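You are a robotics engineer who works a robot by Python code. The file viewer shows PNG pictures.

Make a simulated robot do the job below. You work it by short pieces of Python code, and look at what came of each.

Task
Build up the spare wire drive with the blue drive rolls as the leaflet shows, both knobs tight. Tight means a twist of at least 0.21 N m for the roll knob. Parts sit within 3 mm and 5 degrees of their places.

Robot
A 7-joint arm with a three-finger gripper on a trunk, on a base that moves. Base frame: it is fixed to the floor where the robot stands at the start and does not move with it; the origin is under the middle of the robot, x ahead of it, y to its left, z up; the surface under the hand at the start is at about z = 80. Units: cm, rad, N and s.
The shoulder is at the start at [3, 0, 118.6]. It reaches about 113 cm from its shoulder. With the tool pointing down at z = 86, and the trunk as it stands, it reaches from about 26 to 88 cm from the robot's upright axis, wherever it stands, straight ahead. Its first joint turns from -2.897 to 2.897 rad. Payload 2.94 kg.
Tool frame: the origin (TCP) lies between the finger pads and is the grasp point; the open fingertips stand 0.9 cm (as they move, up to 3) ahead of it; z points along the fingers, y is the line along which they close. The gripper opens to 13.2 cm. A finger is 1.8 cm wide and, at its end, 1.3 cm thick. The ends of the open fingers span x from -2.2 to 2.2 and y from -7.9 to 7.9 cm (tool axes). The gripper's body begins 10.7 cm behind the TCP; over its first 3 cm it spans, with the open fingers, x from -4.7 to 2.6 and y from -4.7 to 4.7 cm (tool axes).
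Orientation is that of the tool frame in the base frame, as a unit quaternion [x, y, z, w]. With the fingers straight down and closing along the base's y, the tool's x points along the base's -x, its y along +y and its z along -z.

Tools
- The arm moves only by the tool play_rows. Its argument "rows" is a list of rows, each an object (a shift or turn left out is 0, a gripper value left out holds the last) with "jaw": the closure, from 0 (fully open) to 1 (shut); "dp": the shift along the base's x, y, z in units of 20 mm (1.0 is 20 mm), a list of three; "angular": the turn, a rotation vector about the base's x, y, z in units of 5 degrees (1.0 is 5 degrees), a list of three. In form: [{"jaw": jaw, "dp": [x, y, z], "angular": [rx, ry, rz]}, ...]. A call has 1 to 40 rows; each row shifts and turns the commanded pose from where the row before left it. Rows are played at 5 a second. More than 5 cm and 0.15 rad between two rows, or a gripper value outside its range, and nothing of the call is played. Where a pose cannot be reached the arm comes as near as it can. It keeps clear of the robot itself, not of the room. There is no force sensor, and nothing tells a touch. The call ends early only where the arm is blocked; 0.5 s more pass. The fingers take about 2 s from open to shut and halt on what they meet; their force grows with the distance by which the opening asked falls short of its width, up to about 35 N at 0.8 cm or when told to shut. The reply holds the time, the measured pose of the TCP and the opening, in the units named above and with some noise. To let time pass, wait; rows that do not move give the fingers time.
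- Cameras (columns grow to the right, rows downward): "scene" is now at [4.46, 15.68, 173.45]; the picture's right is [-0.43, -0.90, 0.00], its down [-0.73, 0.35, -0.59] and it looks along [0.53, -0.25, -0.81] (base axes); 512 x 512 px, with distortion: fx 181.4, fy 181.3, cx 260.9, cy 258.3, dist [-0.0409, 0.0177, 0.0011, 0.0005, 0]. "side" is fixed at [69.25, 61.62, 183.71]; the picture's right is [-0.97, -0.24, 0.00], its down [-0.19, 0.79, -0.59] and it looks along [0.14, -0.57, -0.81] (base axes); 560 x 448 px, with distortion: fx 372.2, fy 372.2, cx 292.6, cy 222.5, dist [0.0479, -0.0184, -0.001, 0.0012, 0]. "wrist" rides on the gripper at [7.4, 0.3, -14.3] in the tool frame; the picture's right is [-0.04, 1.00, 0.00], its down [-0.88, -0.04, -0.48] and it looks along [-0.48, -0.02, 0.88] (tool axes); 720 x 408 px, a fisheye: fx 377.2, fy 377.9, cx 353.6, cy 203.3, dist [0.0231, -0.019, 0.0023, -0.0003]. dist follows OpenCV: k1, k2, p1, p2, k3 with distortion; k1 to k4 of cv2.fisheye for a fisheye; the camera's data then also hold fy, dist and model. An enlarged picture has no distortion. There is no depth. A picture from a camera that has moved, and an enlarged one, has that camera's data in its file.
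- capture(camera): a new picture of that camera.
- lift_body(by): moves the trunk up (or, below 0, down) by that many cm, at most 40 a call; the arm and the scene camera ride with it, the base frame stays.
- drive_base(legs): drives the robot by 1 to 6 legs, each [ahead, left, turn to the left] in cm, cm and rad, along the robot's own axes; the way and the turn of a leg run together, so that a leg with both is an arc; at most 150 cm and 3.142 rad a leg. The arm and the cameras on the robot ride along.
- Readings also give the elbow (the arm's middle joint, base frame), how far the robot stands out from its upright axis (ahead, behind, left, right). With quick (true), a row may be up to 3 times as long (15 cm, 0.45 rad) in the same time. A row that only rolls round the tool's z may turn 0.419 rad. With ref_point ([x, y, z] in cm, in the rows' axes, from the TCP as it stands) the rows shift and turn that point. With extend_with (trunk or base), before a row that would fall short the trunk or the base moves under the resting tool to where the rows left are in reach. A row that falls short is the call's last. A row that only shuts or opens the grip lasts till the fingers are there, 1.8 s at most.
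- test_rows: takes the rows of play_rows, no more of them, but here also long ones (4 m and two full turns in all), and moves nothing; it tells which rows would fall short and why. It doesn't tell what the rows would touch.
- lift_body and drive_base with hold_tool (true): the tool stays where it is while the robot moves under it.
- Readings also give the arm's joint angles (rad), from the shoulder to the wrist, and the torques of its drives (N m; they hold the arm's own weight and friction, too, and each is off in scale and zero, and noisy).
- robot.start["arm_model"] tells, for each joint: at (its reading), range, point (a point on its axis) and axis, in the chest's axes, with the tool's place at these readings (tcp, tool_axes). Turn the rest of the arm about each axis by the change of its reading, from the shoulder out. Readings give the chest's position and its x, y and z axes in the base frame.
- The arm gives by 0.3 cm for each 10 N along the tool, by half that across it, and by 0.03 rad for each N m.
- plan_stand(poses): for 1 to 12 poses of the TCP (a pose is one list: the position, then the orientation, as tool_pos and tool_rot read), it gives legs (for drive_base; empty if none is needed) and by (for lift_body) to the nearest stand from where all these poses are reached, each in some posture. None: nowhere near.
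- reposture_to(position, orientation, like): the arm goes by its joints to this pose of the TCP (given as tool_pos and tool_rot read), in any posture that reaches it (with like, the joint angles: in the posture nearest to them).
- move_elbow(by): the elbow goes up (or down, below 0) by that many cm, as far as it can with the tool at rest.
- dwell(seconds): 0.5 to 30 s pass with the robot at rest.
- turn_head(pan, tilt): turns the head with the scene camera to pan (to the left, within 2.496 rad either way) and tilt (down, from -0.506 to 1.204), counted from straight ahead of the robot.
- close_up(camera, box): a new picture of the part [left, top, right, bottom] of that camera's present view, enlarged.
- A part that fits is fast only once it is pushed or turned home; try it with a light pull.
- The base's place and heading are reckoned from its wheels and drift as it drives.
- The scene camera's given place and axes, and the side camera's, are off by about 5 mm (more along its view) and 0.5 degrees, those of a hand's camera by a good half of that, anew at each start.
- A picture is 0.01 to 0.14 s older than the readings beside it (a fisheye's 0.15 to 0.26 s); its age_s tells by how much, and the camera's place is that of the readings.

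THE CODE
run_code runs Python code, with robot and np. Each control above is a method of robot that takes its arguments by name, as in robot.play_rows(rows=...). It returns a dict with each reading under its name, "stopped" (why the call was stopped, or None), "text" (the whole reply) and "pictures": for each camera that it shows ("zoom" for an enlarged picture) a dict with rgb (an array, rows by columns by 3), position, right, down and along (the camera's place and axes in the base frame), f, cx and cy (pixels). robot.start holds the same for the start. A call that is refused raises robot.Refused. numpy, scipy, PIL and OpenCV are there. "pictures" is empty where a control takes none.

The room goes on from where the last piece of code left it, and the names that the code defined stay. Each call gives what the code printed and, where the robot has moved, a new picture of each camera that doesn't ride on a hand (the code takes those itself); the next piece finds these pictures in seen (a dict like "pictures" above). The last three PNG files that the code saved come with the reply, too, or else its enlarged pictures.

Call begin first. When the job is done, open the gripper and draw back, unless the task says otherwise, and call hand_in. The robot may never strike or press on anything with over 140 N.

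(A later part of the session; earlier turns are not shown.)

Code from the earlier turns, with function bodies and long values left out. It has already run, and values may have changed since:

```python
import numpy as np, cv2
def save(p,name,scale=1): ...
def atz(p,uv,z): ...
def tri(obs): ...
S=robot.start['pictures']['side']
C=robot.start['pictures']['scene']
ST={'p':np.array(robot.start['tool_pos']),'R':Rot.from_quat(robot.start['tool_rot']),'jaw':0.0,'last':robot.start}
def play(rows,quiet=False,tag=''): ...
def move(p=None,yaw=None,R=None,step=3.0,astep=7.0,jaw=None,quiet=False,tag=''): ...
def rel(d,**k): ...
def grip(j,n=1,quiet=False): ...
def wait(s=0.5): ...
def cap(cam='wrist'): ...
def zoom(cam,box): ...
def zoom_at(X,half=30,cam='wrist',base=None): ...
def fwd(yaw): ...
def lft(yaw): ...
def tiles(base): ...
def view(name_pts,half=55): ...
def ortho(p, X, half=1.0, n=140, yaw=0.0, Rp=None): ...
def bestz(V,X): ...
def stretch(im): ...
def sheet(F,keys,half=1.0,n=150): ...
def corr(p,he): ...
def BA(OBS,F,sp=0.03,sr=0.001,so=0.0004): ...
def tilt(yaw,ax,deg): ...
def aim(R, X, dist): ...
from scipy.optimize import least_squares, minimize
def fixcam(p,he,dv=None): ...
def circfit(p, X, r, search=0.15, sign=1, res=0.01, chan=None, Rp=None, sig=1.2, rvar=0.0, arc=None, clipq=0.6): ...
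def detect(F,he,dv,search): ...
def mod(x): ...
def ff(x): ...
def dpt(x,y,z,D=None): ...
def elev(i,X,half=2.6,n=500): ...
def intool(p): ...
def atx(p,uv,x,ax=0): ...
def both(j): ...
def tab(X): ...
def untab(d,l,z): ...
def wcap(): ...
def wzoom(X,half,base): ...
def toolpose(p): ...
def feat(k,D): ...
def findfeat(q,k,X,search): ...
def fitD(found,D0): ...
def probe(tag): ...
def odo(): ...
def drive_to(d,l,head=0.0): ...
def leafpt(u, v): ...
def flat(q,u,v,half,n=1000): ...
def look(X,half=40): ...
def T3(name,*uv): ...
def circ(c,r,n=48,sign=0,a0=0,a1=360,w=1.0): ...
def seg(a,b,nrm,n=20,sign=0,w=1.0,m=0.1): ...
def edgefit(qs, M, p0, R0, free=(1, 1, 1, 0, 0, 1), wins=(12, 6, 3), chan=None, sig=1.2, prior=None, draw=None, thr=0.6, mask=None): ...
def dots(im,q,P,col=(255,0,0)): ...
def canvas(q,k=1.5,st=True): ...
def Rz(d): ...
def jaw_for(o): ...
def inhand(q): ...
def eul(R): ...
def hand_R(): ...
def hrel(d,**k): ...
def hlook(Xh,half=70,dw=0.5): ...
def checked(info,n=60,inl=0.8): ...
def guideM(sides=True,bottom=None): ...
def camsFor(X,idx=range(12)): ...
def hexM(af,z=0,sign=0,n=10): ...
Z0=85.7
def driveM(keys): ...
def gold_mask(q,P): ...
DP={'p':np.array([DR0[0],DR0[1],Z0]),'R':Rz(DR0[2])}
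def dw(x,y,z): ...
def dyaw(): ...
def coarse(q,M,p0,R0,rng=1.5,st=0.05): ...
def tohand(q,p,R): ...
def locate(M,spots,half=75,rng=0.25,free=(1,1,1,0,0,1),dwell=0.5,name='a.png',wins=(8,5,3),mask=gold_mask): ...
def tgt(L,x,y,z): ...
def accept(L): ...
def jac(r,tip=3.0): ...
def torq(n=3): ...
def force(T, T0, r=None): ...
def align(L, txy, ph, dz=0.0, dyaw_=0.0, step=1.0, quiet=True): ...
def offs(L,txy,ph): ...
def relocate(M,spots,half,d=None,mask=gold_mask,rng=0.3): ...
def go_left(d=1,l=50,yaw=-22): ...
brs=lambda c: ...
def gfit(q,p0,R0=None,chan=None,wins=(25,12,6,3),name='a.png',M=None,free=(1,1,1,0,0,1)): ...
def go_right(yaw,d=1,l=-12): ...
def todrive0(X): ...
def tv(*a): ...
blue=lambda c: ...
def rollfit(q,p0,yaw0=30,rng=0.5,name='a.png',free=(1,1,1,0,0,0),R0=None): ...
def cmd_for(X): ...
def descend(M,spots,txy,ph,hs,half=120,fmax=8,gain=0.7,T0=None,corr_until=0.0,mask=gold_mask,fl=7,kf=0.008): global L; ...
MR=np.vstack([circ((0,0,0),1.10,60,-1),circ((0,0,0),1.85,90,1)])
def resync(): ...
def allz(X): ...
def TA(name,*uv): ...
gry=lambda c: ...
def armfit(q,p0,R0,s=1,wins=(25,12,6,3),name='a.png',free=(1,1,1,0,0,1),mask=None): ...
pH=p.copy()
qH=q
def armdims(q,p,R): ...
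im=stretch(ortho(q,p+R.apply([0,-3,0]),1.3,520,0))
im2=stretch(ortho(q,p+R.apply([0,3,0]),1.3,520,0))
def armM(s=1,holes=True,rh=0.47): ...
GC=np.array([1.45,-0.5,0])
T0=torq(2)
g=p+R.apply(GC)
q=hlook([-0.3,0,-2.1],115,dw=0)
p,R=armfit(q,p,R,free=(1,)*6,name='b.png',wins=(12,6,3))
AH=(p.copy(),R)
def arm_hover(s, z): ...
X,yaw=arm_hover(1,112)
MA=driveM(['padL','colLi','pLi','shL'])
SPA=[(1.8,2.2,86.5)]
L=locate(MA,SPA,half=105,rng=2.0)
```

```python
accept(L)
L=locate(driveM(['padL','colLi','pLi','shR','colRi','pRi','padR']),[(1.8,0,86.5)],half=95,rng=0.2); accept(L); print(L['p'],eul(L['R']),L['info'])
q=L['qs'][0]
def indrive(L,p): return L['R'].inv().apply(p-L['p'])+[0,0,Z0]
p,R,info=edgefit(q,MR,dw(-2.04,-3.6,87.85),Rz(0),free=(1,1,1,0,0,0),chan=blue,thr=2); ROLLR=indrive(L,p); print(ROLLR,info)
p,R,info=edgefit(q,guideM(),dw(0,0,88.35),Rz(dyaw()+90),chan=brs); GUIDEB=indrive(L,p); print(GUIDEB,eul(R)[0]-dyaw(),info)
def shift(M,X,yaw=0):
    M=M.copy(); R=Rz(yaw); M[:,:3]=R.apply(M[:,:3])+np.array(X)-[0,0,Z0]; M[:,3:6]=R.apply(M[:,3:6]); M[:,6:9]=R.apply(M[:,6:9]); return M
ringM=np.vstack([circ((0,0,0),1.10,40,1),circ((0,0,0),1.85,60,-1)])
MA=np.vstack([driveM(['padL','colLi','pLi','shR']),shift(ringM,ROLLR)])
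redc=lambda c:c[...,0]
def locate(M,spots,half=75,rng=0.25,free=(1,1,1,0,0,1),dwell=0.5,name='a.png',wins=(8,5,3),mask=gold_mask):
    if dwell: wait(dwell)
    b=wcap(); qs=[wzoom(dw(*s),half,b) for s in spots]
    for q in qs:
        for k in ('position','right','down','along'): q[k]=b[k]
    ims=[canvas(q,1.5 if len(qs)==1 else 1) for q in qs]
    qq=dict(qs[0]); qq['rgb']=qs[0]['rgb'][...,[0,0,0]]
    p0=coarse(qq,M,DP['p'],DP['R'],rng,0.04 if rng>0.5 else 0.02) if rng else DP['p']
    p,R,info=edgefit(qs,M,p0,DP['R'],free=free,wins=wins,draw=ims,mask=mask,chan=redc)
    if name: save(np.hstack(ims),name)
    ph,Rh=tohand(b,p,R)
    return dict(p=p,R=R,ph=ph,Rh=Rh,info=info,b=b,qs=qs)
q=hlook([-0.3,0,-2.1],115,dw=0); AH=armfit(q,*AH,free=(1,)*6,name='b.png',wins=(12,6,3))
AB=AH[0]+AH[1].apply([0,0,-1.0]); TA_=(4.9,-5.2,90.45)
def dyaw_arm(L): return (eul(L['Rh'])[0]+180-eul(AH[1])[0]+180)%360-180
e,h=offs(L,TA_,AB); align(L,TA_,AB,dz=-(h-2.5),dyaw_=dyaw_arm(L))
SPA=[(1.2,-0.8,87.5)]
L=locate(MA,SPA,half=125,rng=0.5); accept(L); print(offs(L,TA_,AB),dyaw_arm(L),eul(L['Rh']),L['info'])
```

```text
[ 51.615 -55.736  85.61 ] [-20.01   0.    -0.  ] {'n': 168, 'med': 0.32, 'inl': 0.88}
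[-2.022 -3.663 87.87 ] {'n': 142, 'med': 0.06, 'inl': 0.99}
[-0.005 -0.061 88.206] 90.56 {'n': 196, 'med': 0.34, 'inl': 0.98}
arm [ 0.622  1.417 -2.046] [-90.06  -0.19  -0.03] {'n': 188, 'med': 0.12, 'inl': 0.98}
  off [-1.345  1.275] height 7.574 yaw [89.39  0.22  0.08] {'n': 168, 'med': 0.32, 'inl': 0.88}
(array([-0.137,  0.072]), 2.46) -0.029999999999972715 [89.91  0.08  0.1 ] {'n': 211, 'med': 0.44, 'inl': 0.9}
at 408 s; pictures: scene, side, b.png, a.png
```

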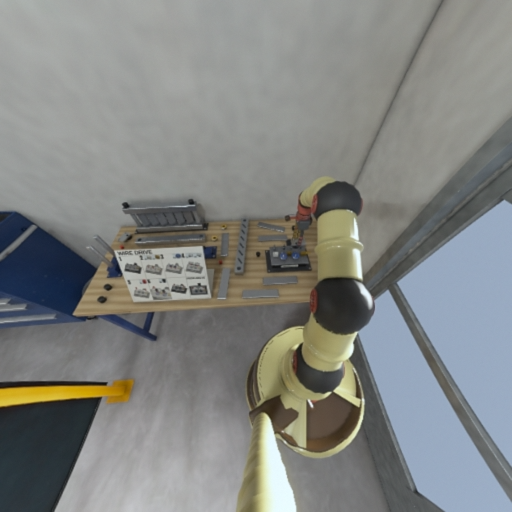

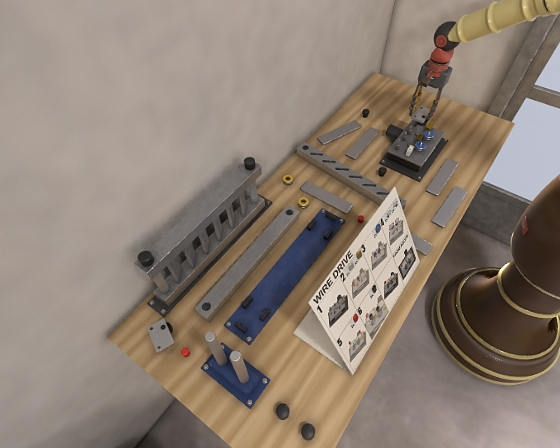

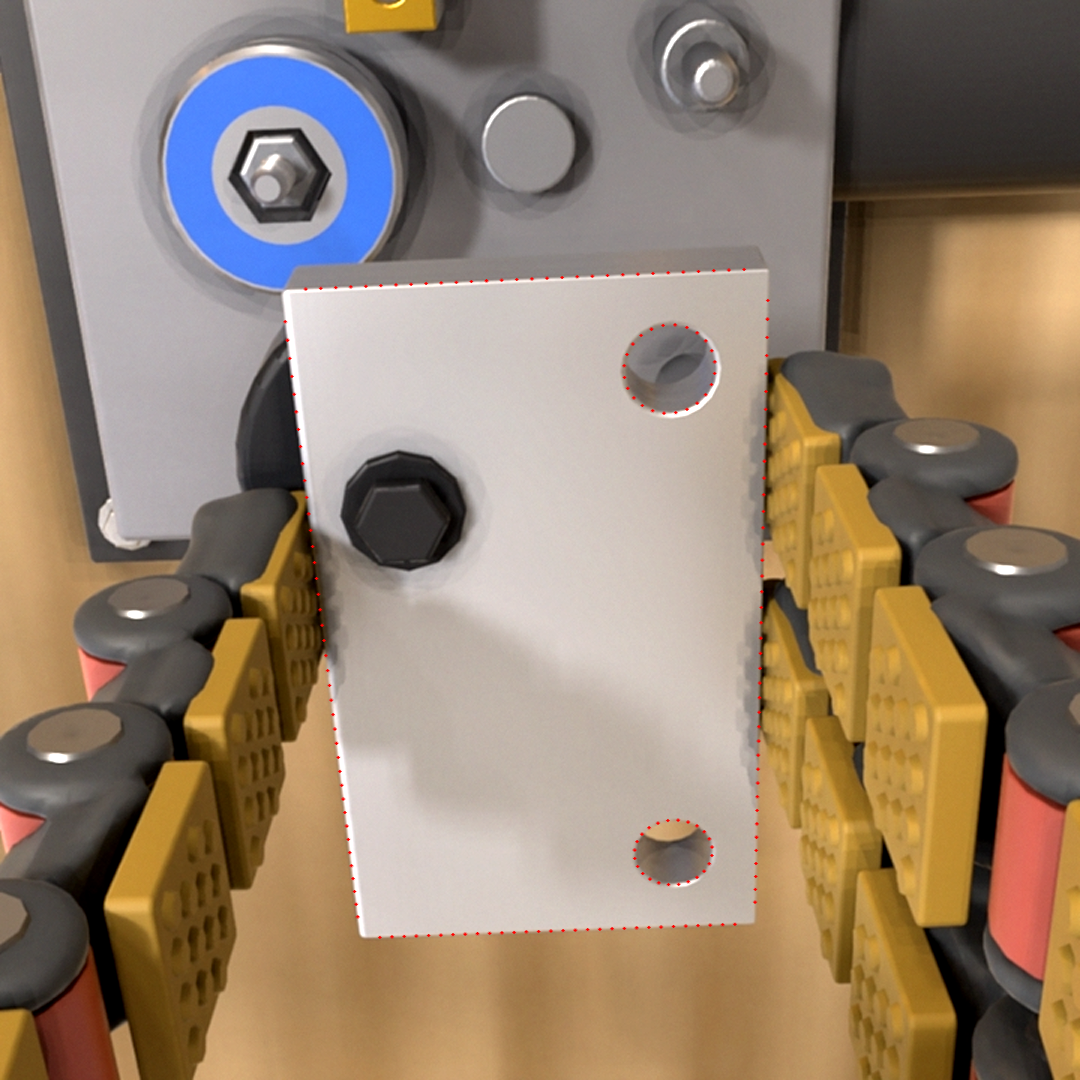

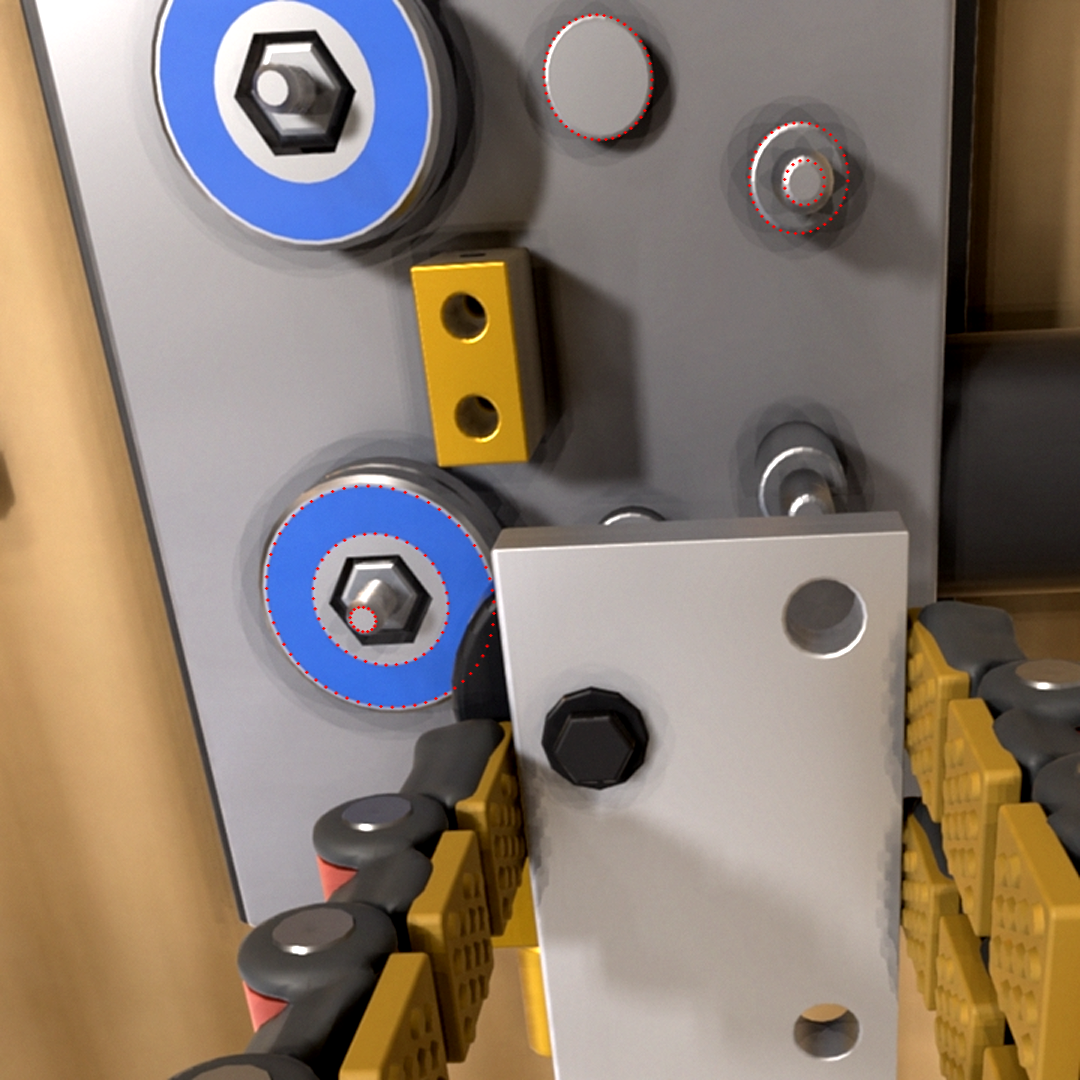

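```python
T0=descend(MA,SPA,TA_,AB,[1.0,0.45,0.15,-0.1,-0.45,-0.75,-1.0,-1.3],half=135,fmax=6,corr_until=-0.15)
q=hlook([-0.3,0,-2.1],115,dw=0); armfit(q,*AH,free=(1,)*6,name='b.png',wins=(12,6,3))
save(zoom_at(dw(2,-4,88),22,'side'),'c.png',1.5)
```

```text
want 1.0 got (array([-0.15 ,  0.077]), 1.09) rot [89.92  0.05  0.16] F [0. 0. 0.] 0.89 open 4.91
want 0.45 got (array([-0.013,  0.089]), 0.481) rot [89.92 -0.01  0.07] F [0. 0. 0.] 0.9 open 4.91
want 0.15 got (array([-0.006,  0.001]), 0.082) rot [89.9   0.07  0.08] F [-0.   0.2 -0. ] 0.91 open 4.91
want -0.1 got (array([-0.004,  0.011]), -0.119) rot [89.91 -0.01  0.11] F [-0.   0.1  0.1] 0.88 open 4.91
want -0.45 got (array([-0.044, -0.036]), -0.512) rot [89.91 -0.03  0.14] F [ 0.1  0.2 -0.1] 0.92 open 4.91
want -0.75 got (array([ 0.013, -0.07 ]), -0.776) rot [89.93  0.06  0.12] F [-0.1 -0.3  0. ] 0.91 open 4.91
want -1.0 got (array([-0.025, -0.01 ]), -0.955) rot [89.9   0.09  0.13] F [ 0.1  0.2 -0.1] 0.91 open 4.91
want -1.3 got (array([-0.012, -0.067]), -1.285) rot [89.89  0.02  0.23] F [ 0.  -0.4 -0.1] 0.87 open 4.91
arm [ 0.622  1.419 -2.045] [-90.09  -0.16  -0.05] {'n': 188, 'med': 0.11, 'inl': 0.98}
at 423 s; pictures: scene, side, a.png, b.png, c.png
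```

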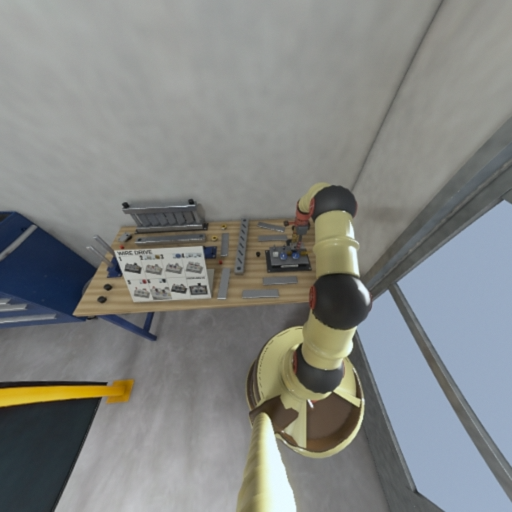

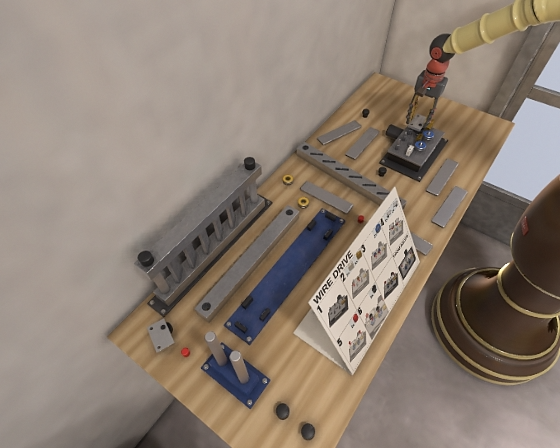

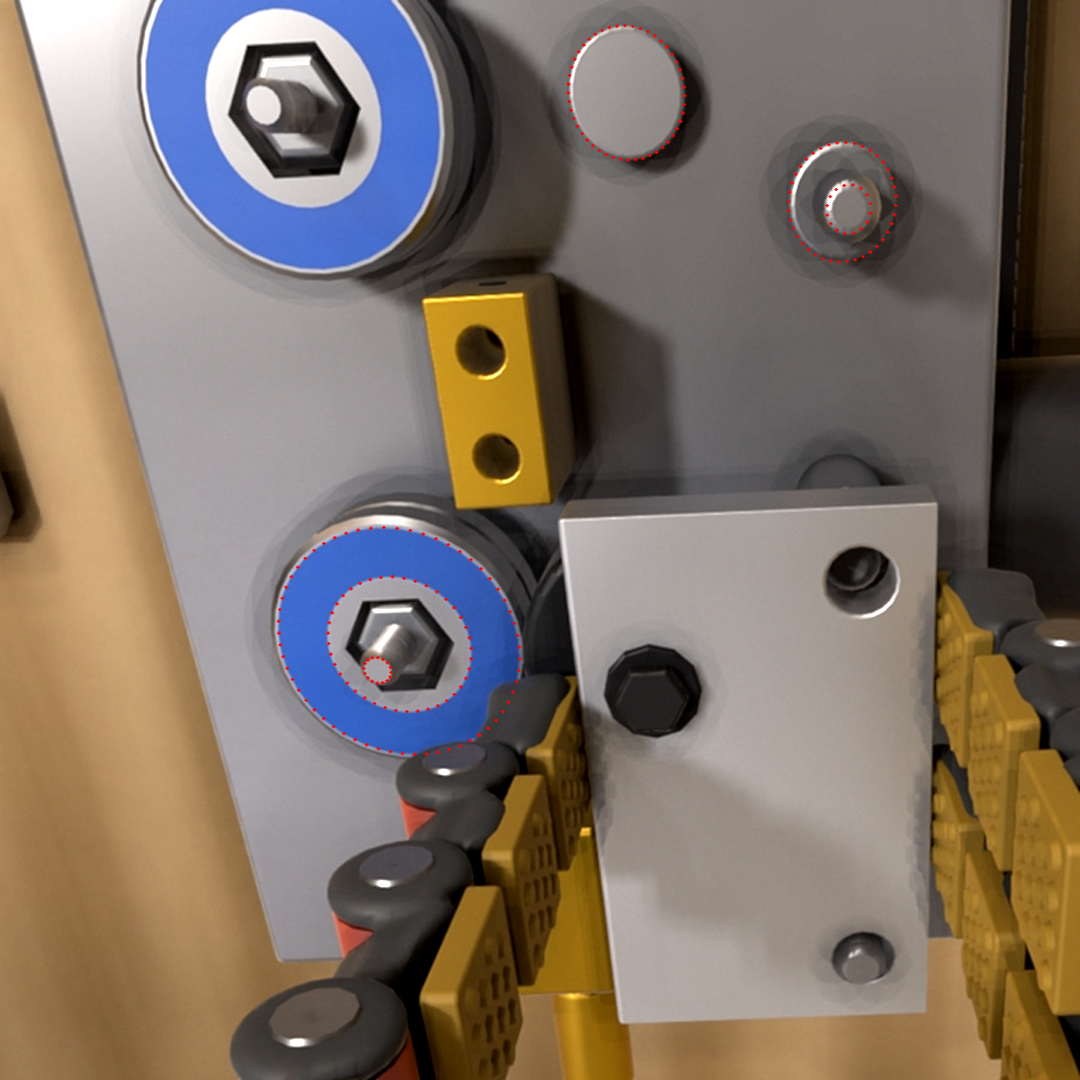

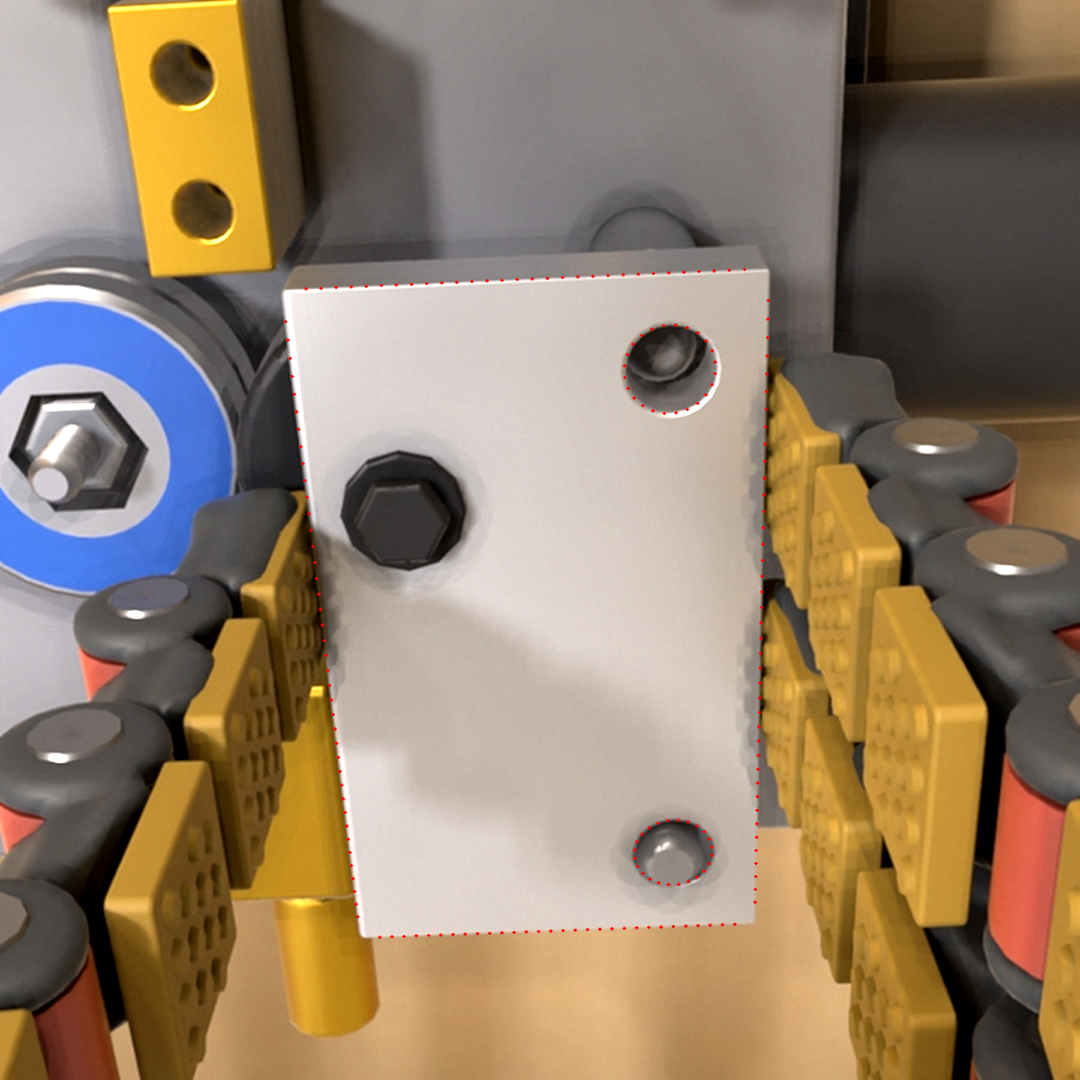

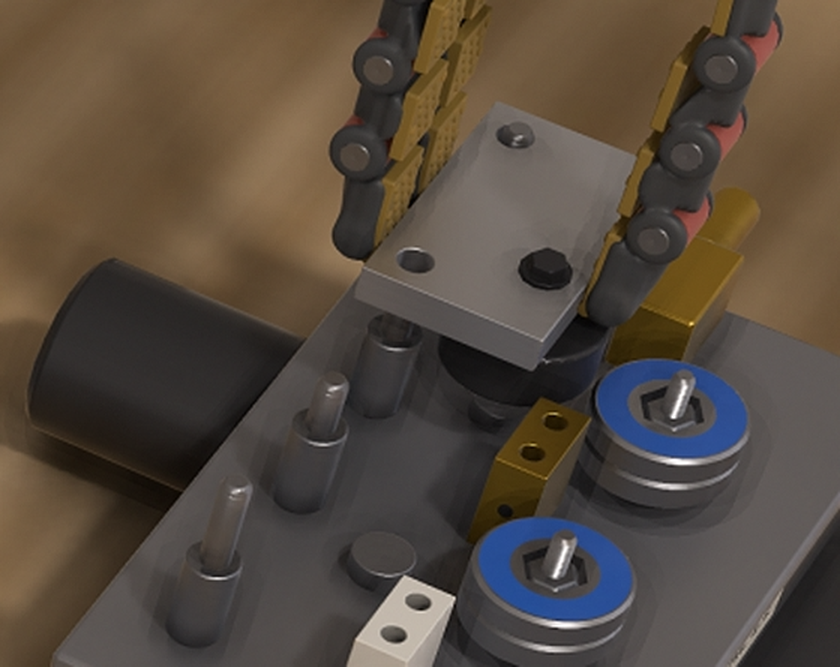

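```python
descend(MA,SPA,TA_,AB,[-1.7,-2.1,-2.35,-2.5,-2.62,-2.7],half=135,fmax=6,corr_until=0,T0=T0)
print(offs(L,TA_,AB))
assert offs(L,TA_,AB)[1]<-2.35
rel([0,0,0.15],quiet=True); grip(jaw_for(5.6)); rel([0,0,4],step=1)
L=locate(MA,SPA,half=130,rng=0.5); accept(L)
q=wzoom(dw(3.4,-5,89),100,L['b']); p,R=armfit(q,dw(4.9,-5.2,89),Rz(dyaw()+180),free=(1,)*6,name='b.png',wins=(12,6,3)); print(indrive(L,p),eul(L['R'].inv()*R))
save(zoom_at(dw(2,-4,88),22,'side'),'c.png',1.5)
```

```text
want -1.7 got (array([0.01 , 0.016]), -1.712) rot [89.91  0.1   0.1 ] F [ 0.   0.2 -0.1] 0.92 open 4.91
want -2.1 got (array([0.008, 0.003]), -2.115) rot [89.91  0.11  0.2 ] F [ 0.1  0.3 -0.2] 0.91 open 4.91
want -2.35 got (array([-0.045,  0.053]), -2.314) rot [89.89  0.1   0.06] F [ 0.   0.2 -0.1] 0.93 open 4.91
want -2.5 got (array([0.007, 0.012]), -2.508) rot [89.9   0.05  0.21] F [ 0.   0.3 -0.2] 0.92 open 4.91
want -2.62 got (array([-0.035,  0.055]), -2.529) rot [89.88  0.2   0.15] F [-0.1  0.5  1.4] 0.9 open 4.91
want -2.7 got (array([-0.07 , -0.014]), -2.536) rot [89.91  0.2   0.04] F [ 0.5 -0.1  6.1] 0.92 open 4.91
force limit
(array([-0.07 , -0.014]), -2.536)
grip t 433.4 pos [53.22, -60.99, 90.75] err [-0.59  0.17 -0.07] yaw [-110.2     0.03   -0.16] roterr [-0.16  0.03  1.02] open 5.64 stop None
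 t 434.7 pos [53.41, -60.96, 94.92] err [-0.4  0.2  0.1] yaw [-110.2    -0.07   -0.09] roterr [-0.09 -0.06  1.02] open 5.64 stop None
arm [ 54.262 -62.234  88.975] [159.51  -0.23  -0.54] {'n': 186, 'med': 0.1, 'inl': 0.98}
[ 4.876 -5.203 88.948] [179.75  -0.4   -0.43]
at 435 s; pictures: scene, side, a.png, b.png, c.png
```

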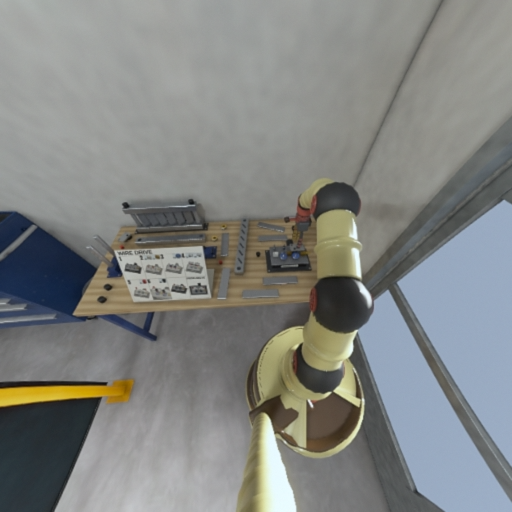

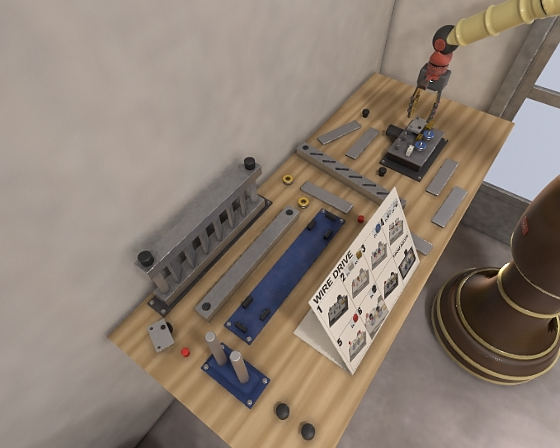

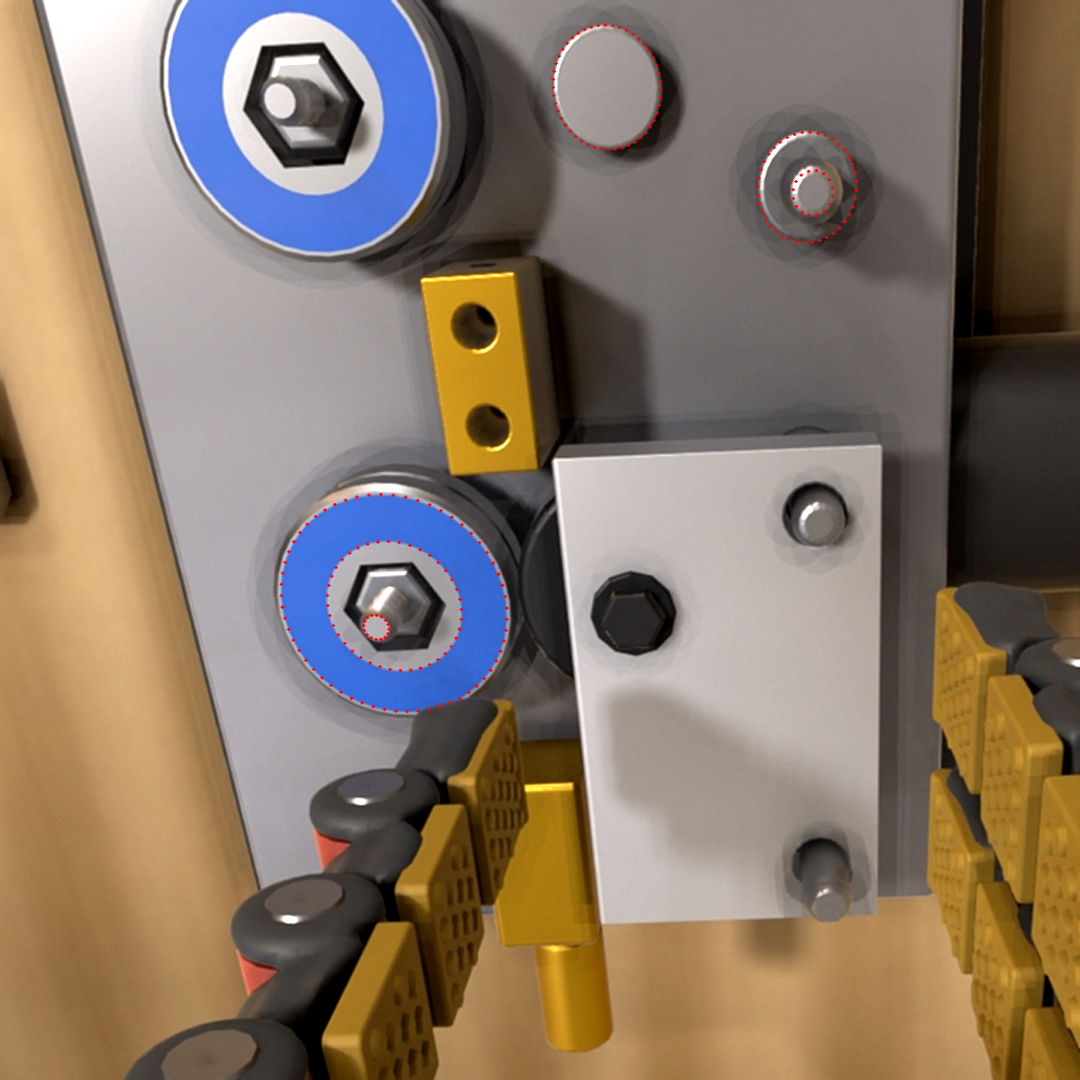

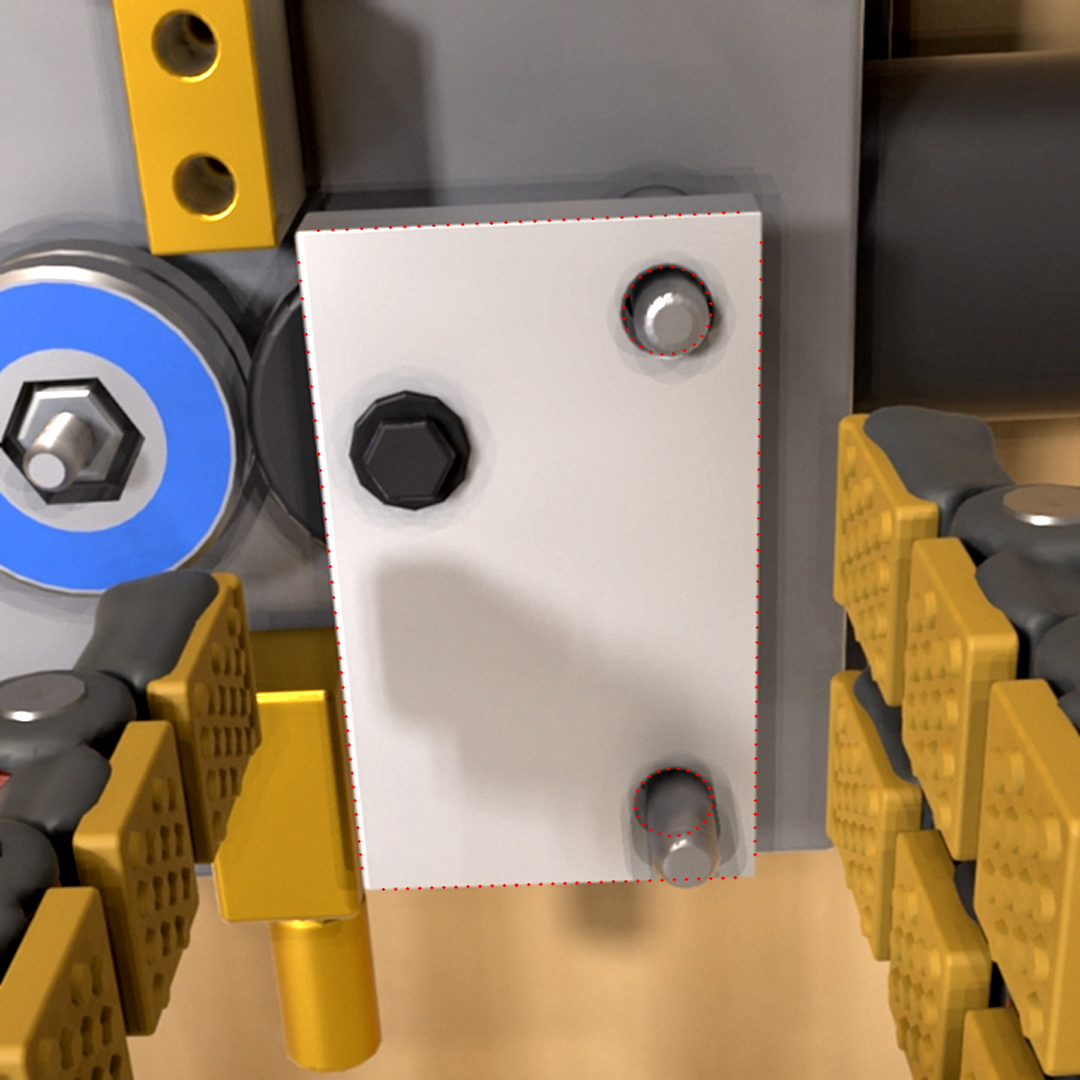

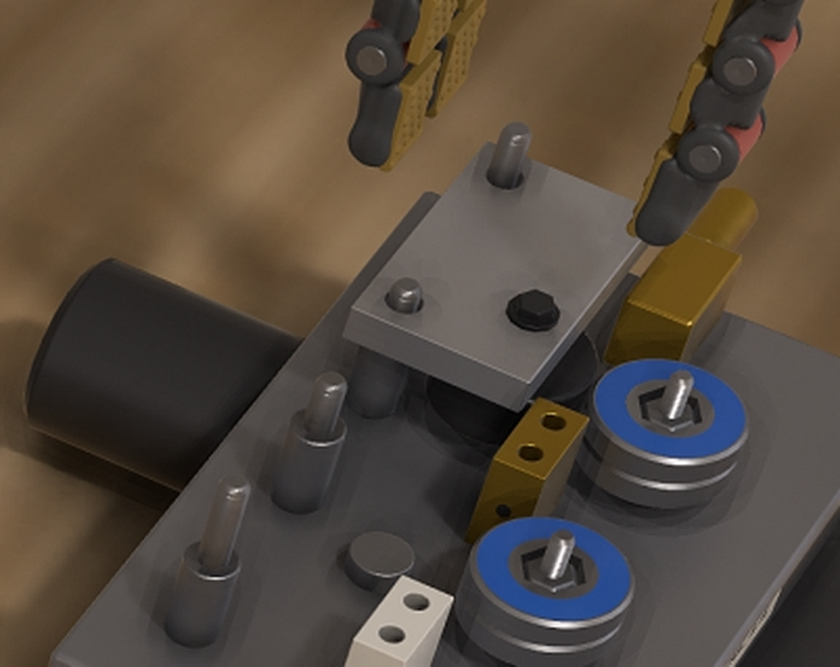

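```python
rel([0,0,118-ST['p'][2]],quiet=True)
o=tab(np.r_[odo()[:2],0]); move(untab(o[0]+48,o[1]+3,120),yaw=-22,quiet=True)
drive_to(2,20); resync()
sb=zoom('side',[370,180,560,448]); save(sb,'a.png',2)
sB=zoom('side',[110,270,250,390]); save(sB,'b.png',2)
print(ST['last']['text'])
```

```text
drive t 443.9 pos [54.86, 3.92, 120.28] err [-0.47  0.43  0.28] yaw [-21.2   0.   -0. ] roterr [-0.    0.    0.68] open 5.64 stop None
base [ 9.59  18.36   0.033] [ 2.122 20.605  0.   ] [50.6, 29.6, 27.2, 27.0]
t: 444.4
tool_pos: [54.99, 4.03, 120.22]
tool_rot: [0.183, 0.983, -0.001, 0.0]
opening: 5.64
joint angles: [0.368, -0.271, 0.585, 1.651, 0.0, 1.175, 0.035]
joint torques: [-1.64, -14.64, -19.19, -13.13, 0.33, -0.42, 0.21]
elbow: [16.99, 16.94, 159.09]
trunk travel left (down, up): [-24.0, 30.0]
robot x, y, heading: [9.58, 18.33, 0.033]
stands out: [50.7, 29.6, 27.4, 27.0]
chest position: [9.82, 18.49, 117.5]
chest axes: [[0.9993, 0.0361, -0.0028], [-0.0361, 0.9993, -0.0001], [0.0028, 0.0002, 1.0]]
head pan, tilt: [-0.442, 0.937]
at 444 s; pictures: scene, side, a.png, b.png
```

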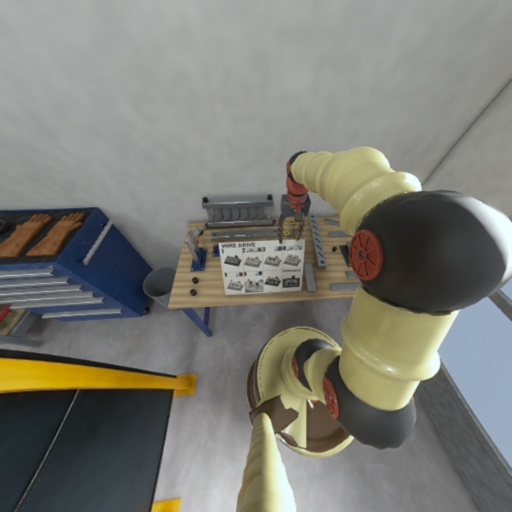

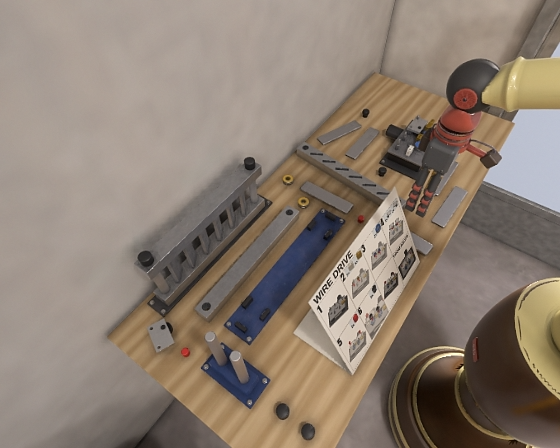

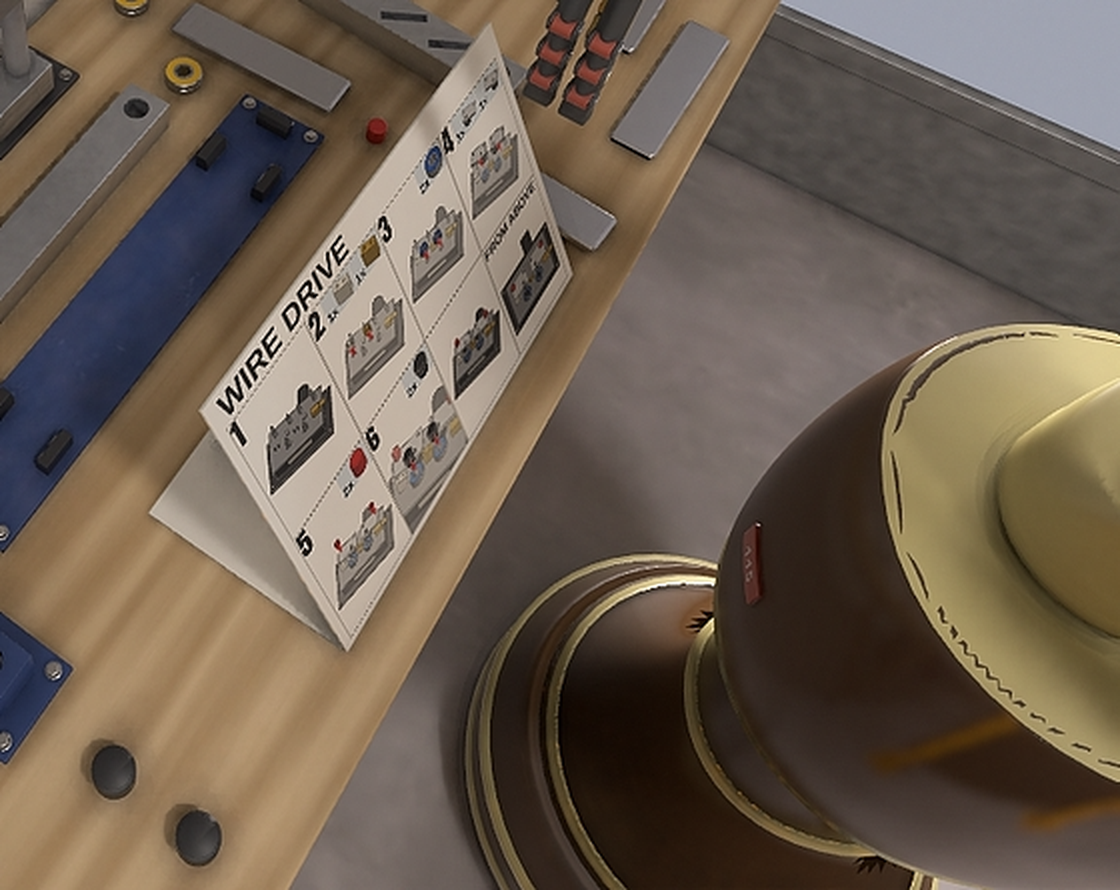

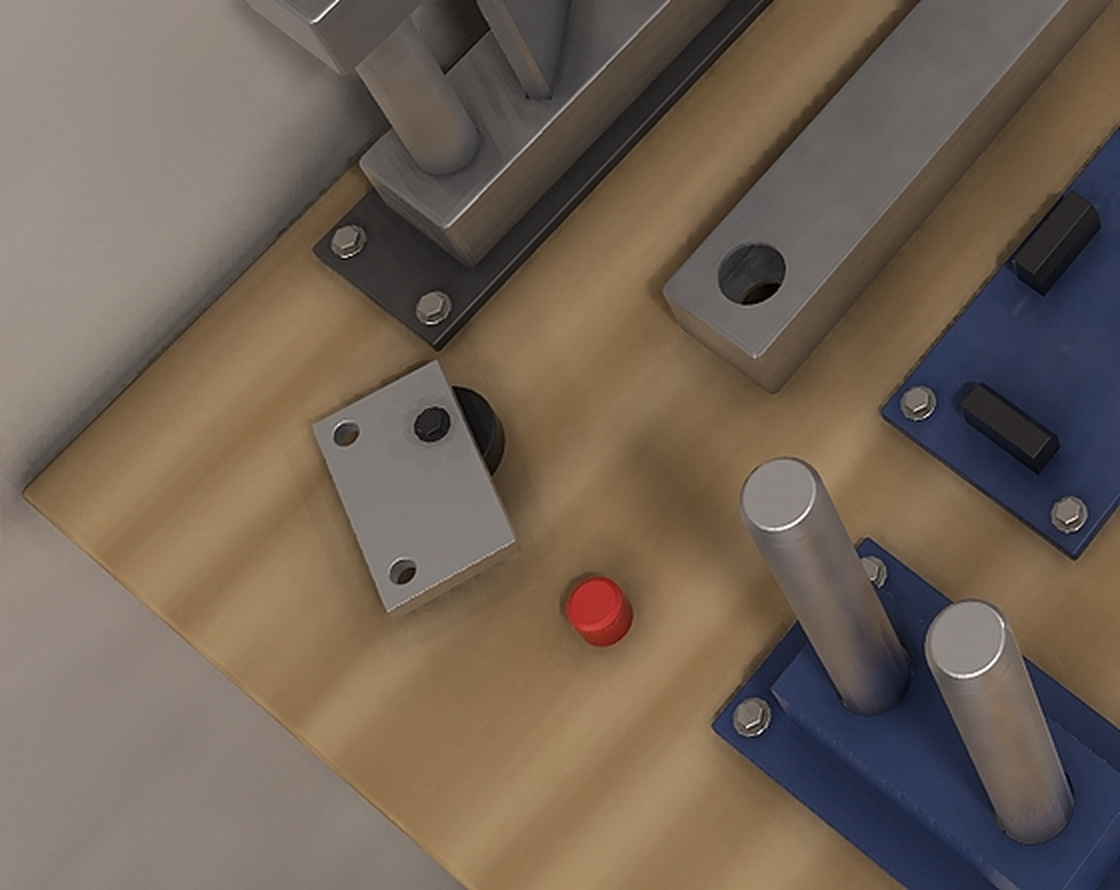

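```python
# true base axis from the base ring in the side picture
ring=atz(sb,np.array([(466,760),(480,680),(520,615),(580,570),(650,554),(490,860)])/2,3.0)
s_=least_squares(lambda c:np.linalg.norm(ring[:,:2]-c[:2],axis=1)-c[2],[9,18,27]); print('ring',s_.x,tab(np.r_[s_.x[:2],0]))
ax=odo()[:2]
sil=np.array([(716,620),(720,570),(740,515),(775,460),(820,415),(870,378),(725,700),(760,770),(830,835)])/2
for z_ in (60,70,76,80,90,100):
    P=atz(sb,sil,z_); print(z_,np.linalg.norm(P[:,:2]-ax,axis=1).min().round(1),end='; ')
print()
h_in=atz(sB,(346/2,434/2),82.7); h_out=atz(sB,(403/2,572/2),82.7); print(tab(h_in),tab(h_out),np.linalg.norm(h_in-h_out))
eyB=(h_in-h_out); print('yaw of inner dir',np.degrees(np.arctan2(eyB[1],eyB[0])))
print('cap',tab(atz(sB,(594/2,602/2),82.0)),'louvre plate',tab(atz(sB,(438/2,346/2),80.5)),'bar corner',tab(atz(sB,(448/2,224/2),84.5)))
print('posts',tab(atz(sB,(779/2,494/2),105.2)),tab(atz(sB,(966/2,639/2),105.2)))
print('louvre knob',tab(tri([(S,(146,257)),(C,(173.5,200))])[0]),'top bar corner',tab(tri([(S,(148.5,273)),(C,(171,207))])[0]))
```

```text
ring [ 4.979 17.847 30.894] [-1.973 18.423  0.   ]
60 15.1; 70 18.4; 76 19.4; 80 19.6; 90 19.2; 100 19.8; 
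[95.004 75.228 82.7  ] [89.432 77.534 82.7  ] 6.029810454538271
yaw of inner dir -44.187053463705425
cap [83.332 74.231 82.   ] louvre plate [95.93  70.592 80.5  ] bar corner [97.155 67.444 84.5  ]
posts [ 71.701  70.946 105.2  ] [ 64.693  70.938 105.2  ]
louvre knob [ 98.695  65.308 103.512] top bar corner [ 96.659  67.568 100.143]
at 444 s; pictures: none, as the robot has not moved
```

```python
drive_to(4,52)
c=cap('scene'); save(zoom('scene',[170,260,380,470]),'c.png',1.5)
drive_to(11,57); resync()
XB=untab(92.1,75.9,82.7)
move(untab(80,74,120),yaw=-44.2,quiet=True)
move([XB[0],XB[1],116])
q=look(XB,55); save(q['base'],'b.png',1.5); save(canvas(q),'a.png'); print(ST['last']['elbow'],ST['last']['joint angles'])
```

```text
drive t 447.0 pos [68.12, 33.19, 120.18] err [-0.51 -0.17 -0.04] yaw [-21.09   0.02  -0.11] roterr [-0.11  0.02  0.68] open 5.64 stop None
base [22.89  47.87   0.035] [ 3.568 52.941  0.   ] [50.8, 29.7, 27.4, 27.0]
drive t 448.7 pos [76.74, 34.29, 120.11] err [ 0.26  0.08 -0.11] yaw [-21.2    0.02  -0.11] roterr [-0.11  0.02  0.91] open 5.64 stop None
base [30.83  48.99   0.029] [10.531 56.917  0.   ] [50.9, 30.1, 27.3, 27.0]
 t 453.5 pos [113.59, 36.55, 115.76] err [-0.05  0.08 -0.24] yaw [-43.07   0.15  -0.06] roterr [-0.06  0.15  1.13] open 5.64 stop None
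[71.61, 43.0, 141.01] [0.188, 0.846, 0.183, 0.595, 0.0, 1.511, 0.599]
at 454 s; pictures: scene, side, c.png, b.png, a.png
```

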